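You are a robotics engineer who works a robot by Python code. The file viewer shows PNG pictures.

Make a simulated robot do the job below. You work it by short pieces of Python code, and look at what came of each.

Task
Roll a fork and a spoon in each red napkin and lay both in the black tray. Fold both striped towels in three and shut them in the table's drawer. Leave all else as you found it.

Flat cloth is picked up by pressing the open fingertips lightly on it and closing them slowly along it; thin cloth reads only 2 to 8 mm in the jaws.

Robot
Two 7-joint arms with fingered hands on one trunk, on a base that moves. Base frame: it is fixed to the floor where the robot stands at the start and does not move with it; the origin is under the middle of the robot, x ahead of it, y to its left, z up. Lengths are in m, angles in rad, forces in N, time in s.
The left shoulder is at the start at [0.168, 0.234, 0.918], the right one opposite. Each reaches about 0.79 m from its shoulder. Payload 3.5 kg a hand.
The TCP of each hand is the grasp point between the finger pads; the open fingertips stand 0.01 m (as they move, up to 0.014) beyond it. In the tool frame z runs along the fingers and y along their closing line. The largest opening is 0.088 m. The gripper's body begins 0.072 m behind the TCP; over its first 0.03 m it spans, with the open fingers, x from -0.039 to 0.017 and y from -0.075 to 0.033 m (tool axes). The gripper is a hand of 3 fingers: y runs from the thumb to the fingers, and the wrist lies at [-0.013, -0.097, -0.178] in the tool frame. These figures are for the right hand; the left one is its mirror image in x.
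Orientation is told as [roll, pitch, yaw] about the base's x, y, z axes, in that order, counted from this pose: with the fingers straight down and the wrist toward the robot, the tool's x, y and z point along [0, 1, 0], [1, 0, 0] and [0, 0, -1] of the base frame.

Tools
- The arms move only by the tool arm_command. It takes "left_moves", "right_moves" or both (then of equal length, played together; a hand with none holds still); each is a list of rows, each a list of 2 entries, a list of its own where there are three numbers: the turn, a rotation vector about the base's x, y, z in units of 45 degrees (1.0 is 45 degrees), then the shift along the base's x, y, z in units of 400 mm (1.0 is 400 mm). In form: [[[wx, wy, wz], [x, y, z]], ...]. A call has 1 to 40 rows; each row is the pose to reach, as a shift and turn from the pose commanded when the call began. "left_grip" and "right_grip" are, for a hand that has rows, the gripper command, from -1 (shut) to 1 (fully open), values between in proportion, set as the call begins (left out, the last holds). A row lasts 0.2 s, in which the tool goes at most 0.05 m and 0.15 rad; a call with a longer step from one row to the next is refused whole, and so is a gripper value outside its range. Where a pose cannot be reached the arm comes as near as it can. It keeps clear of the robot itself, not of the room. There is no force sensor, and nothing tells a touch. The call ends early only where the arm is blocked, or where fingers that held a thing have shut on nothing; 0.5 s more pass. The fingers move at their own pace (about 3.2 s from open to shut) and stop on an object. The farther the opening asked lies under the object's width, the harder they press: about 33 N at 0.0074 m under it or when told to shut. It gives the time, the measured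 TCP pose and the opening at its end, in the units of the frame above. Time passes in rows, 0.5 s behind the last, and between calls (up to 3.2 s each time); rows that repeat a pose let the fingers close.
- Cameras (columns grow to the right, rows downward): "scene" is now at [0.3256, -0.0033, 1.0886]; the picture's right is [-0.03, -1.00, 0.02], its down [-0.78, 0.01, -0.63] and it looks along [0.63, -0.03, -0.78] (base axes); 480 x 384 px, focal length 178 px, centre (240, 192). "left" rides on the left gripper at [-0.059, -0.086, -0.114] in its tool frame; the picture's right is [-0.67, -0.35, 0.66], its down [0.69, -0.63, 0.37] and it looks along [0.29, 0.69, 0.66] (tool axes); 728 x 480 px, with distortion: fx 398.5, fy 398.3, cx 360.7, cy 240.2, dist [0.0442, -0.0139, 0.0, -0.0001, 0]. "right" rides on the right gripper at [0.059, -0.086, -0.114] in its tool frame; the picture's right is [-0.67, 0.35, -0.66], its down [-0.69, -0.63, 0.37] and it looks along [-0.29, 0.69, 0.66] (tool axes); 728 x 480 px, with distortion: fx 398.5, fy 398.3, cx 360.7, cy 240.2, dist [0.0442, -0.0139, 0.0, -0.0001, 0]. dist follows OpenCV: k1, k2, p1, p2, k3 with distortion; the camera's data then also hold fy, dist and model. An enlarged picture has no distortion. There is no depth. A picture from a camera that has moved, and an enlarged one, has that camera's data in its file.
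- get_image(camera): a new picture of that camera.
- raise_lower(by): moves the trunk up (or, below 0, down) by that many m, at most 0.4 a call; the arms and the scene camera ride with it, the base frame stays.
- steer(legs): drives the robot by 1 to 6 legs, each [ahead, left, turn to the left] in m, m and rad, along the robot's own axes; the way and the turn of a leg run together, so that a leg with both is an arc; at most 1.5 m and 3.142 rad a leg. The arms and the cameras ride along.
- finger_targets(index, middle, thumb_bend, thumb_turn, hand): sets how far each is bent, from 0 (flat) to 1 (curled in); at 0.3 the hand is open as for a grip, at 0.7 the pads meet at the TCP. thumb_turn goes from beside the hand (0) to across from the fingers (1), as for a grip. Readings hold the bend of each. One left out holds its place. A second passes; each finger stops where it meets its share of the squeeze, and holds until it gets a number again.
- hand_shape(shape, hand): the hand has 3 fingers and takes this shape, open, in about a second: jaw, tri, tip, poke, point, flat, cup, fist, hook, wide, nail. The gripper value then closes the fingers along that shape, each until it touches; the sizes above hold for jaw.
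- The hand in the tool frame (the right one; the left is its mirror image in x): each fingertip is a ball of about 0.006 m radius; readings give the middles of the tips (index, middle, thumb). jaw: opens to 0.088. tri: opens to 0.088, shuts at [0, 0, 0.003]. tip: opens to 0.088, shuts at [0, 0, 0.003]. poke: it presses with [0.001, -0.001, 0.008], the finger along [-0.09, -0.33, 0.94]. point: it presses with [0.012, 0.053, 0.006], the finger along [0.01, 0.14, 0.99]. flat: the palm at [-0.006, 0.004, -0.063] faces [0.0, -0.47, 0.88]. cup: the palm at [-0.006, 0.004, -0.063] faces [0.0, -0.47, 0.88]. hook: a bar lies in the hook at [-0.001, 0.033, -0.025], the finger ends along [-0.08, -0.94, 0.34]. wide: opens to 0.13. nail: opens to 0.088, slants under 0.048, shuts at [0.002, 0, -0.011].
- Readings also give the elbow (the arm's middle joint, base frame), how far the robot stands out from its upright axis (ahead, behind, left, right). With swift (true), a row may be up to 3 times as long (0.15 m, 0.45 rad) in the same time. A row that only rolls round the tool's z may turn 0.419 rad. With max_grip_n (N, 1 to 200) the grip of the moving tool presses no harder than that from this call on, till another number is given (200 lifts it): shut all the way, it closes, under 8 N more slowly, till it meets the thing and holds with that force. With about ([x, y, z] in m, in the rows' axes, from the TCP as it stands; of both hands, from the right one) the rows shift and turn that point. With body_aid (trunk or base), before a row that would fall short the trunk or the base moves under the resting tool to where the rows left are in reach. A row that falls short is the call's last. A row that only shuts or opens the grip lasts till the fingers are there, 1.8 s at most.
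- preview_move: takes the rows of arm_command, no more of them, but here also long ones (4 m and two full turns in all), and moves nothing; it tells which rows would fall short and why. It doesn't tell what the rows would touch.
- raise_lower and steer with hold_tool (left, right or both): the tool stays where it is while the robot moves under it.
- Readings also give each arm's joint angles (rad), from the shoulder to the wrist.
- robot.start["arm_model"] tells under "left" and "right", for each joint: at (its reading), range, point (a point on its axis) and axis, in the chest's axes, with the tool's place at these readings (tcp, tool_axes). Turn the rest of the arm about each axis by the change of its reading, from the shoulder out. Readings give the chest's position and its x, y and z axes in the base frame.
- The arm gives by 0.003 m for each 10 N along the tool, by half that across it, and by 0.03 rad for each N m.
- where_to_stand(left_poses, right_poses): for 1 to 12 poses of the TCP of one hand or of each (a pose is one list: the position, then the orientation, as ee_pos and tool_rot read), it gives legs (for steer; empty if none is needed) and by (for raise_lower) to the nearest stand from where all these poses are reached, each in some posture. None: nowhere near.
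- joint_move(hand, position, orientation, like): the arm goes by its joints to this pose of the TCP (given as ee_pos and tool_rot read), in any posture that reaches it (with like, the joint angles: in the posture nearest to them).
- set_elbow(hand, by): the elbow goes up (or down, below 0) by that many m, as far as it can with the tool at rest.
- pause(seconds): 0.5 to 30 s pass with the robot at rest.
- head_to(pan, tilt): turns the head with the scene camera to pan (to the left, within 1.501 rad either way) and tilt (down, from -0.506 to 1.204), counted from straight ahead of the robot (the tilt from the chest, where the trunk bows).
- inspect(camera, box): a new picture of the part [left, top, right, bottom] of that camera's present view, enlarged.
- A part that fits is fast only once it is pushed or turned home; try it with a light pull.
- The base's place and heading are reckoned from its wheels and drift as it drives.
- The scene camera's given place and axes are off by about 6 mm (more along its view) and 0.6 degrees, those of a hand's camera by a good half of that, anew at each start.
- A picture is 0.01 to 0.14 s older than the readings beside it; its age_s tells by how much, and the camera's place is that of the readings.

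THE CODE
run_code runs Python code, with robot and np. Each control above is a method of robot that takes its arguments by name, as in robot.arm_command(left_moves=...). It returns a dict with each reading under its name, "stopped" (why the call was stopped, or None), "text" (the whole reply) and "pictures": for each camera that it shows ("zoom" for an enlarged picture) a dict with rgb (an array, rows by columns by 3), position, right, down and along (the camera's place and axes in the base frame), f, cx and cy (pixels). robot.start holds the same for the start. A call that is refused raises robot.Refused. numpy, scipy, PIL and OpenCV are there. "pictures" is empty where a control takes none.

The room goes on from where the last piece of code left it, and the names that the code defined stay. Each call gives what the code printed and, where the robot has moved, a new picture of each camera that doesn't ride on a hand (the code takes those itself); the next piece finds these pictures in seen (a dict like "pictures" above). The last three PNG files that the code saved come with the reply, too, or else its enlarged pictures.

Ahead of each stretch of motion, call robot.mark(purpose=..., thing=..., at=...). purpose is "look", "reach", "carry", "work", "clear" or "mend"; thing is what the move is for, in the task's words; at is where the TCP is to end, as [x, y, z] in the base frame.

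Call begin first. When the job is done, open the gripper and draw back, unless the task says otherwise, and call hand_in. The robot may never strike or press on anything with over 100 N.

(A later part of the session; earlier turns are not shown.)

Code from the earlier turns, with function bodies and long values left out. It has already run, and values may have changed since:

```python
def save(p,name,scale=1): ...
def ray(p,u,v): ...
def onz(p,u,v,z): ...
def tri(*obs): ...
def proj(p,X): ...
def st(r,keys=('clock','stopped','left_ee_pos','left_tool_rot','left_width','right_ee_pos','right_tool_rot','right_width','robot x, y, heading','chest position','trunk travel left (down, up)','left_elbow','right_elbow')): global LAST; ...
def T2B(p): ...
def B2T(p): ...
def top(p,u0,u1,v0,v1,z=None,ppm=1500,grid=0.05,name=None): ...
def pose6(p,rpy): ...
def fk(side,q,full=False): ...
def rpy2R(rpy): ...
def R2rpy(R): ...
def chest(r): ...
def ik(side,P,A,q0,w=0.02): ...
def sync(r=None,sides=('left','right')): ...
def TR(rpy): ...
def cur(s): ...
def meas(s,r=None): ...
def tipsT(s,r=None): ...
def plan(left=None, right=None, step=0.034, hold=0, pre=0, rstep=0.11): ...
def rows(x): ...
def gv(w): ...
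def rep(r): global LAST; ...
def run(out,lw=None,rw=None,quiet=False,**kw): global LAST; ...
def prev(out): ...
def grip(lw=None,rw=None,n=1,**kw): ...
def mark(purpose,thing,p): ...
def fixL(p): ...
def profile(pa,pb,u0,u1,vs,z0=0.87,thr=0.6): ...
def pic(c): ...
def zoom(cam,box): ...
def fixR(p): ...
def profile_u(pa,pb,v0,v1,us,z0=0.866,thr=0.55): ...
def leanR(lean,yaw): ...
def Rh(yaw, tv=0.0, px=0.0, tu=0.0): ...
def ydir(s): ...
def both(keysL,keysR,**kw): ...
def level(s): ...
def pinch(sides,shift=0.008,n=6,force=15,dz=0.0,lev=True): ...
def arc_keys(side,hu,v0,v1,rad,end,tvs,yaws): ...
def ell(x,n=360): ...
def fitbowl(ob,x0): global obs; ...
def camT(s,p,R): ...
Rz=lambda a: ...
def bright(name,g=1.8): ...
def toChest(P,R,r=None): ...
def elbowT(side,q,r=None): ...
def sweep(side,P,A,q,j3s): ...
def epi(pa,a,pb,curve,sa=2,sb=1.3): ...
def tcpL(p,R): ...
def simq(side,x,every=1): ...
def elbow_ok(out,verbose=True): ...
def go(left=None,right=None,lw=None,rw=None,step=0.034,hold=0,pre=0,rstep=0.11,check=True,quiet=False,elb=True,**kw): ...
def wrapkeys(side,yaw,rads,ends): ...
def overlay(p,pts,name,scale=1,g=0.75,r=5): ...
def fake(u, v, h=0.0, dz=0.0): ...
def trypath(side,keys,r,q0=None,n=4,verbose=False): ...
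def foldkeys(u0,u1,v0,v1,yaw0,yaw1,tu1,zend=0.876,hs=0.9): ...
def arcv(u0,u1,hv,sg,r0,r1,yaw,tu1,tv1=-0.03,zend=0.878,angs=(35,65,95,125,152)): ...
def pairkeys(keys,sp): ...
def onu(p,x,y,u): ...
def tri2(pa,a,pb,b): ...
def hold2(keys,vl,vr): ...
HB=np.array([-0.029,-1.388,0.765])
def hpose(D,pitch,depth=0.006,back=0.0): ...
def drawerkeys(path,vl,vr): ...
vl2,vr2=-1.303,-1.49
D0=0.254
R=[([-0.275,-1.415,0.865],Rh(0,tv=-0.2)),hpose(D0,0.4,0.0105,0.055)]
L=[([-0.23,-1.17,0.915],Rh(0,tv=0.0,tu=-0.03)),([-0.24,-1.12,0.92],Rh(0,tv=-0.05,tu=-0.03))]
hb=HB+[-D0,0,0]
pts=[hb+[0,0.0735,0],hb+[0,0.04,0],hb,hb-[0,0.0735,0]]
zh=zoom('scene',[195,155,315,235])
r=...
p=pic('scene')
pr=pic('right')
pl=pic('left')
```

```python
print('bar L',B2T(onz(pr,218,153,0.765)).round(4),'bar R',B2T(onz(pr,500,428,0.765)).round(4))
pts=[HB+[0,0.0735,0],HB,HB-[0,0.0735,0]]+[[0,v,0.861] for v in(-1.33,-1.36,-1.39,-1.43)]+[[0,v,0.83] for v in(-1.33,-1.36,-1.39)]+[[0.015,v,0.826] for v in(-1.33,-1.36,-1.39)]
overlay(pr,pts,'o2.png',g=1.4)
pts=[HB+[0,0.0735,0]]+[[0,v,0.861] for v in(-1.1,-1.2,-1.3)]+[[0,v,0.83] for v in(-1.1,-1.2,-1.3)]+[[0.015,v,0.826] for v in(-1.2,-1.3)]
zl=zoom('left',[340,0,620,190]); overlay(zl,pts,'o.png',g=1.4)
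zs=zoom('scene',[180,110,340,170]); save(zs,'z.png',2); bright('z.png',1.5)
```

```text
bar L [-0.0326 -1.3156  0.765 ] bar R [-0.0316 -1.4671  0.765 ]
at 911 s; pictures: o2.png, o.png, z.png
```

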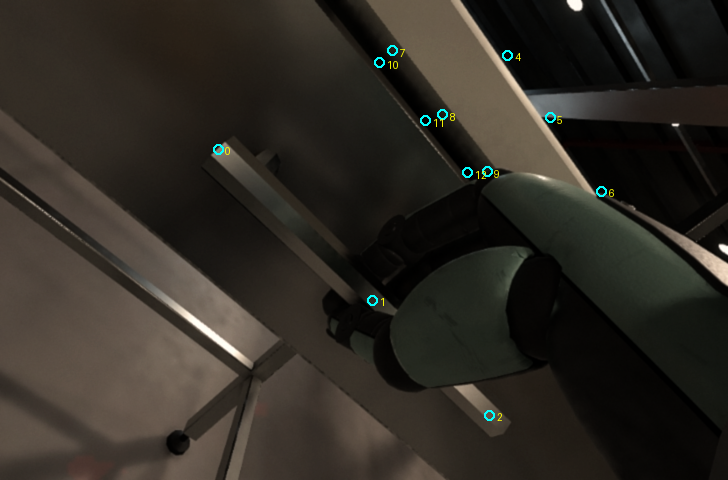

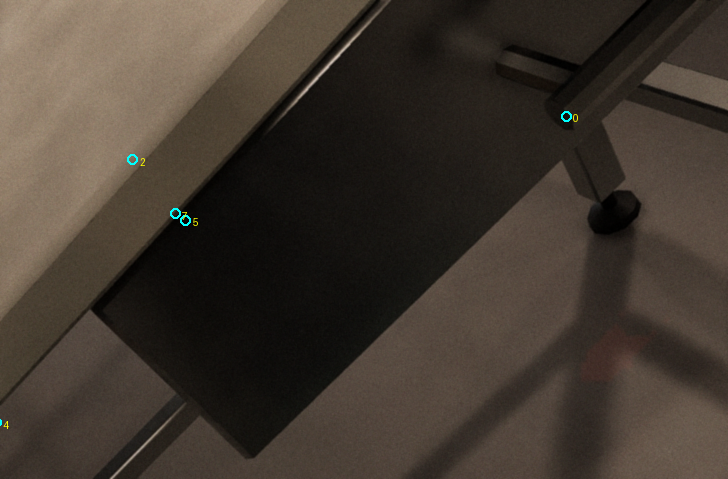

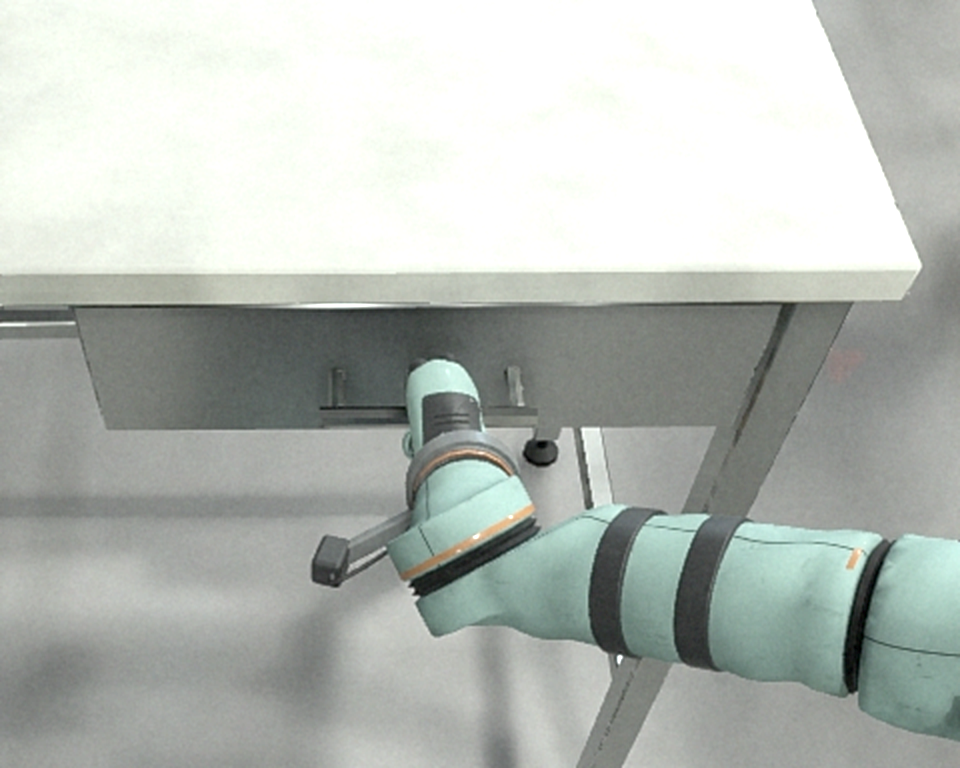

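```python
pr0=pr
r=go(right=[hpose(-0.003,0.6,0.0105)],step=0.003)
pr=pic('right'); save(pr,'r.png',1); bright('r.png',1.4)
import cv2
def track(p0,p1,x,y,w=22):
    a=cv2.cvtColor(p0['rgb'],cv2.COLOR_RGB2GRAY); b=cv2.cvtColor(p1['rgb'],cv2.COLOR_RGB2GRAY)
    t=a[y-w:y+w,x-w:x+w]; m=cv2.matchTemplate(b[y-w-25:y+w+25,x-w-25:x+w+25],t,cv2.TM_CCOEFF_NORMED); _,s,_,l=cv2.minMaxLoc(m)
    return x+l[0]-25,y+l[1]-25,round(s,2)
for q in [(218,153),(500,428)]:
    n=track(pr0,pr,*q); print(q,n,B2T(onz(pr,n[0],n[1],0.765)).round(4))
zl2=zoom('left',[340,0,620,190]); save(zl2,'z.png',1); bright('z.png',1.4)
print(track(zl,zl2,250,430),track(zl,zl2,560,110),track(zl,zl2,612,212))
```

```text
2 rows: every row is in reach
right elbow clearance 0.313 at [-0.361 -1.605  0.97 ] end q [ 1.26  0.41 -1.44  1.1   0.1  -1.1   2.15] min|j6| 1.1
t 911.4 stopped None 
  left: [-0.2403 -1.1193  0.9198] [-0.033 -0.047 -0.   ] w=0.0858 err=[-0.3933  0.6484 -0.2   ] 
  right: [-0.0221 -1.3861  0.7528] [-0.005 -0.595  0.002] w=0.0031 err=[-2.2215  1.6421 -3.534 ]
  NOTE ["right joints allow a turn about the tool's z of: [1.222, -1.92]"]
  elbows [-0.474 -0.845  1.129] [-0.363 -1.607  0.969]
(218, 153) (217, 153, 1.0) [-0.0293 -1.3154  0.765 ]
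(500, 428) (499, 427, 0.99) [-0.0287 -1.4653  0.765 ]
(246, 425, 0.97) (552, 107, 0.95) (612, 212, 0.99)
at 911 s; pictures: scene, r.png, z.png
```

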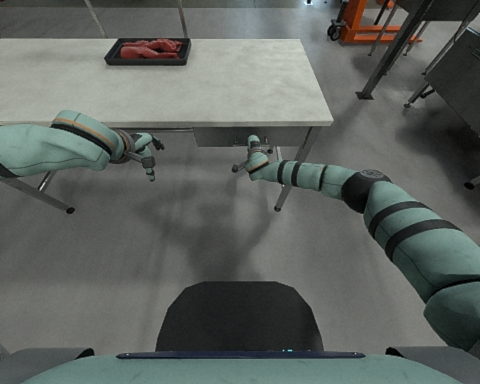

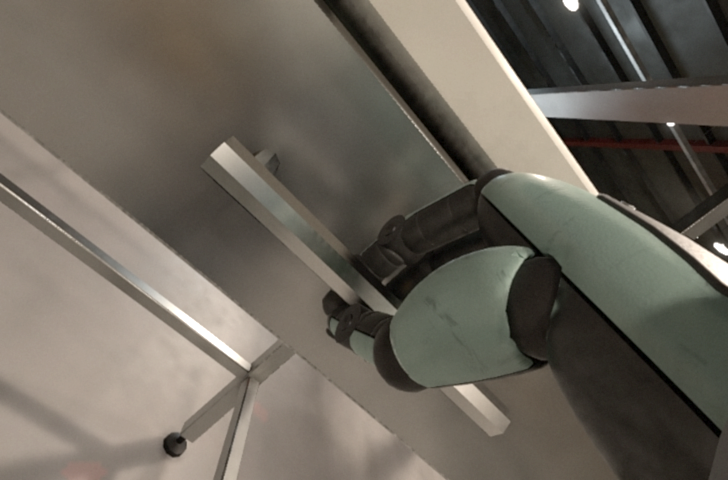

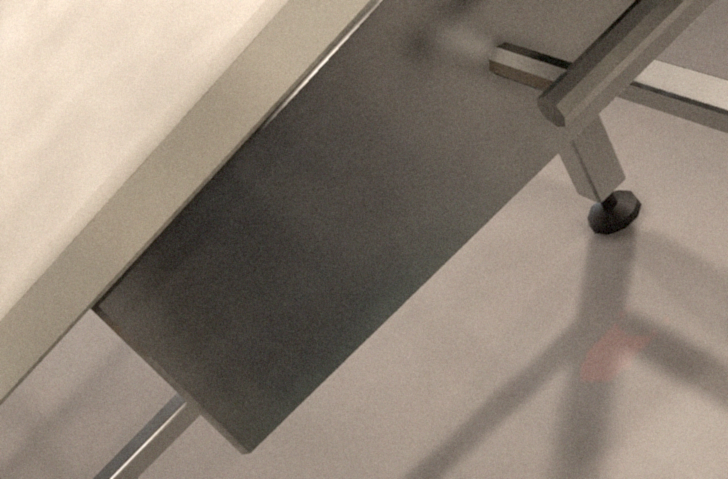

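```python
pr0=pr; zl=zl2
r=go(right=[hpose(-0.007,0.6,0.0105)],step=0.003)
pr=pic('right')
for q in [(218,153),(500,428)]:
    n=track(pr0,pr,*q); print(q,n,B2T(onz(pr,n[0],n[1],0.765)).round(4))
zl2=zoom('left',[340,0,620,190]); save(zl2,'z.png',1); bright('z.png',1.4)
print(track(zl,zl2,246,425),track(zl,zl2,552,107),track(zl,zl2,612,212))
```

```text
2 rows: every row is in reach
right elbow clearance 0.313 at [-0.361 -1.601  0.971] end q [ 1.27  0.4  -1.44  1.07  0.09 -1.08  2.14] min|j6| 1.08
t 912.3 stopped None 
  left: [-0.2405 -1.1198  0.92  ] [-0.033 -0.047 -0.   ] w=0.0858 err=[-0.4933  0.1484  0.    ] 
  right: [-0.0196 -1.3869  0.7531] [-0.005 -0.6   -0.   ] w=0.0023 err=[-3.5951  0.6831 -3.234 ]
  NOTE ["right joints allow a turn about the tool's z of: [1.047, -1.92]"]
  elbows [-0.474 -0.846  1.129] [-0.363 -1.605  0.969]
(218, 153) (214, 153, 1.0) [-0.0282 -1.3157  0.765 ]
(500, 428) (501, 432, 0.99) [-0.0288 -1.4662  0.765 ]
(246, 426, 0.97) (551, 109, 0.96) (612, 213, 0.98)
at 912 s; pictures: scene, z.png
```

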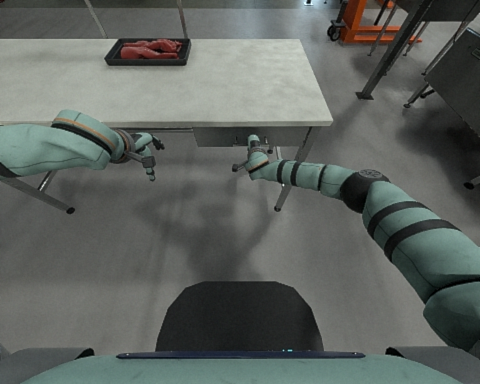

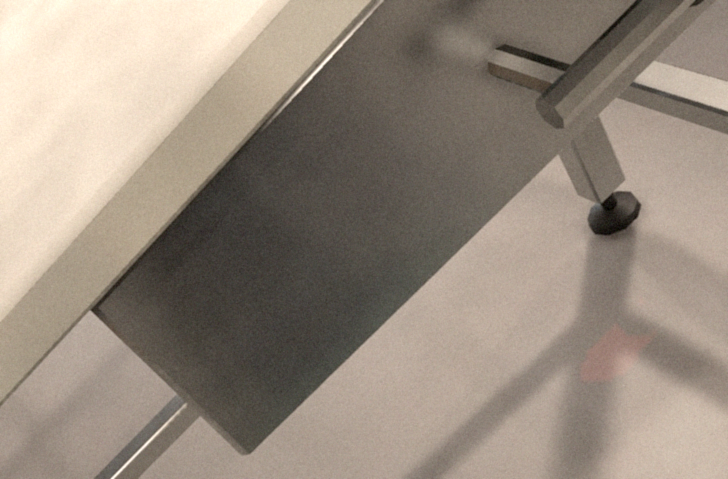

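```python
mark('clear','drawer',[-0.22,-1.52,0.88])
r=go(right=[hpose(-0.001,0.6,0.0105)],rw=0.038,hold=5,max_grip_n=200)
print(tipsT('right'))
r=go(right=[hpose(-0.001,0.6,0.0105,0.06)],step=0.02)
r=go(right=[([-0.13,-1.44,0.85],Rh(0,tv=-0.5)),([-0.22,-1.54,0.89],Rh(0,tv=-0.3))],rw=0.088,step=0.03)
p=pic('scene'); save(p,'s.png',2)
zl3=zoom('left',[340,0,620,190]); print(track(zl2,zl3,246,425),track(zl2,zl3,552,107),track(zl2,zl3,612,212))
zs=zoom('scene',[180,110,340,170]); save(zs,'z.png',2)
zt=zoom('scene',[100,25,196,75]); save(zt,'zt.png',2)
```

```text
6 rows: every row is in reach
right elbow clearance 0.315 at [-0.364 -1.605  0.97 ] end q [ 1.26  0.4  -1.43  1.1   0.09 -1.1   2.14] min|j6| 1.1
t 913.8 stopped None 
  left: [-0.2404 -1.1196  0.9196] [-0.033 -0.047 -0.   ] w=0.0858 err=[-0.3933  0.3484 -0.4   ] 
  right: [-0.022  -1.388   0.7565] [-0.005 -0.599 -0.   ] w=0.0386 err=[ 0.0653 -0.0284  0.166 ]
  NOTE ["right joints allow a turn about the tool's z of: [1.222, -2.094]"]
  elbows [-0.474 -0.846  1.129] [-0.363 -1.61   0.97 ]
[[ 0.0004 -1.3827  0.7682]
 [ 0.0009 -1.3975  0.7683]
 [-0.043  -1.3877  0.7399]]
3 rows: every row is in reach
right elbow clearance 0.315 at [-0.363 -1.619  0.974] end q [ 1.25  0.54 -1.35  1.44  0.23 -1.33  2.09] min|j6| 1.18
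t 914.9 stopped None 
  left: [-0.2403 -1.1196  0.9197] [-0.033 -0.047 -0.   ] w=0.0858 err=[-0.2933  0.3484 -0.3   ] 
  right: [-0.0559 -1.3881  0.8064] [-0.005 -0.599 -0.   ] w=0.039 err=[ 0.0201 -0.141   0.5459]
  NOTE ["right joints allow a turn about the tool's z of: [1.571, -2.967]"]
  elbows [-0.474 -0.845  1.129] [-0.363 -1.647  0.985]
9 rows: every row is in reach
right elbow clearance 0.323 at [-0.367 -1.661  0.987] end q [ 1.17  1.29 -1.19  2.36  0.82 -1.55  2.02] min|j6| 1.39
t 917.1 stopped None 
  left: [-0.2402 -1.1203  0.9199] [-0.033 -0.047 -0.   ] w=0.0858 err=[-0.1933 -0.3516 -0.1   ] 
  right: [-0.2204 -1.5402  0.8902] [-0.002 -0.3    0.004] w=0.0815 err=[-0.3548 -0.2208  0.2   ]
  NOTE ["right joints allow a turn about the tool's z of: [0.698, -0.873]"]
  elbows [-0.474 -0.846  1.129] [-0.457 -1.823  1.08 ]
(245, 426, 0.96) (551, 108, 0.88) (612, 212, 0.98)
at 919 s; pictures: scene, s.png, z.png, zt.png
```

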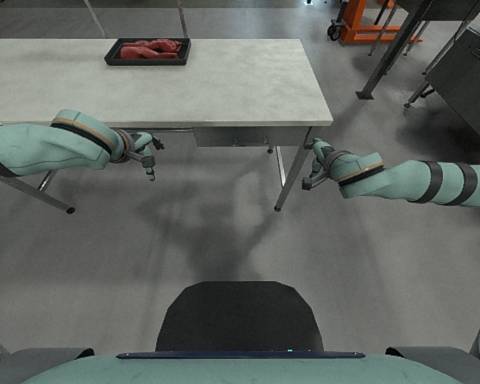

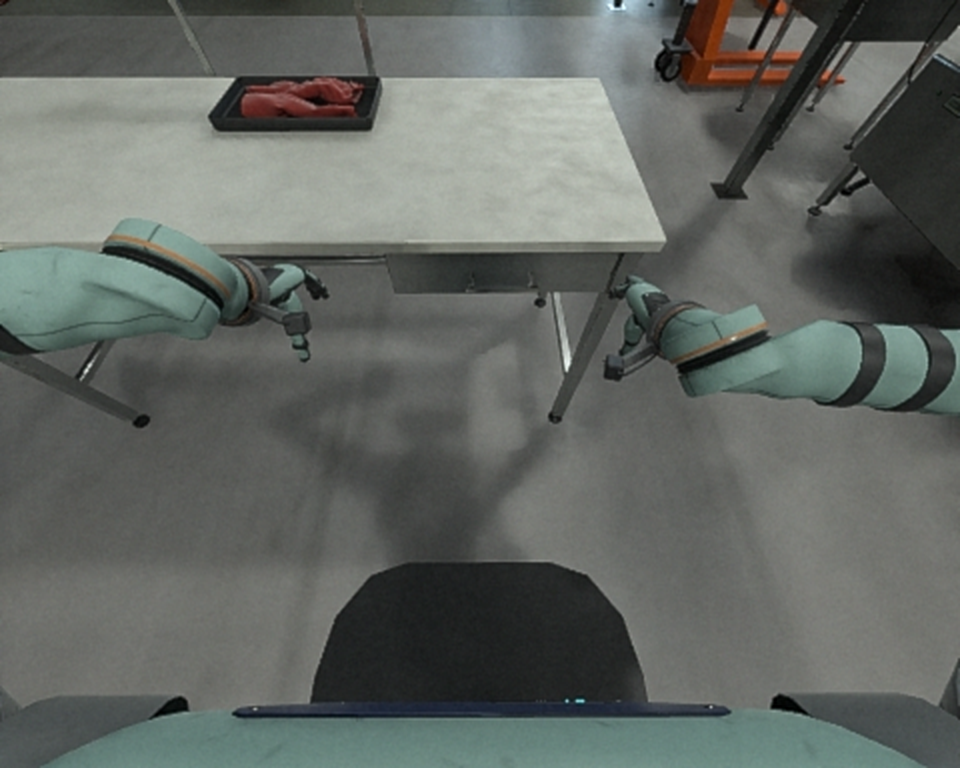

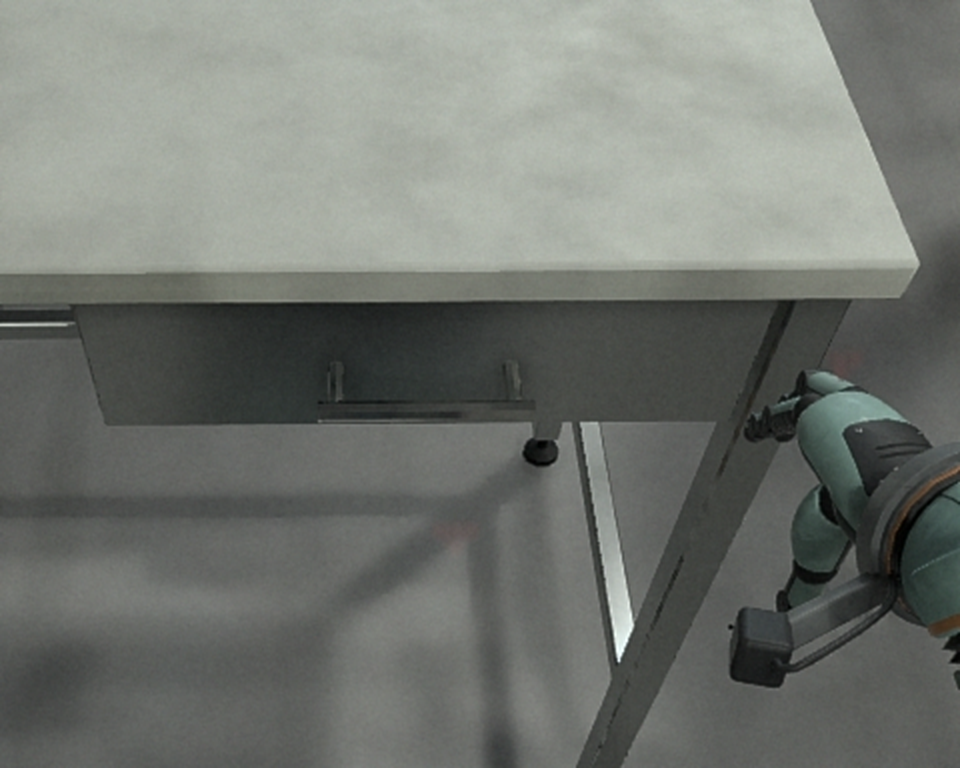

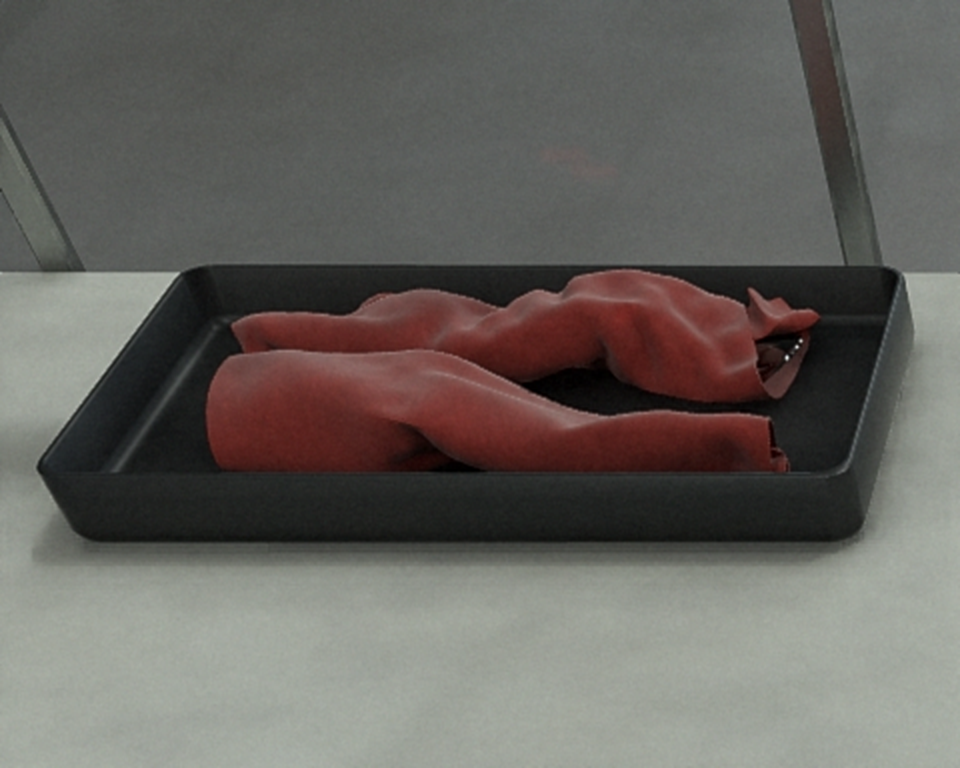

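Request:
hand_in()

```text
Handed in.
```

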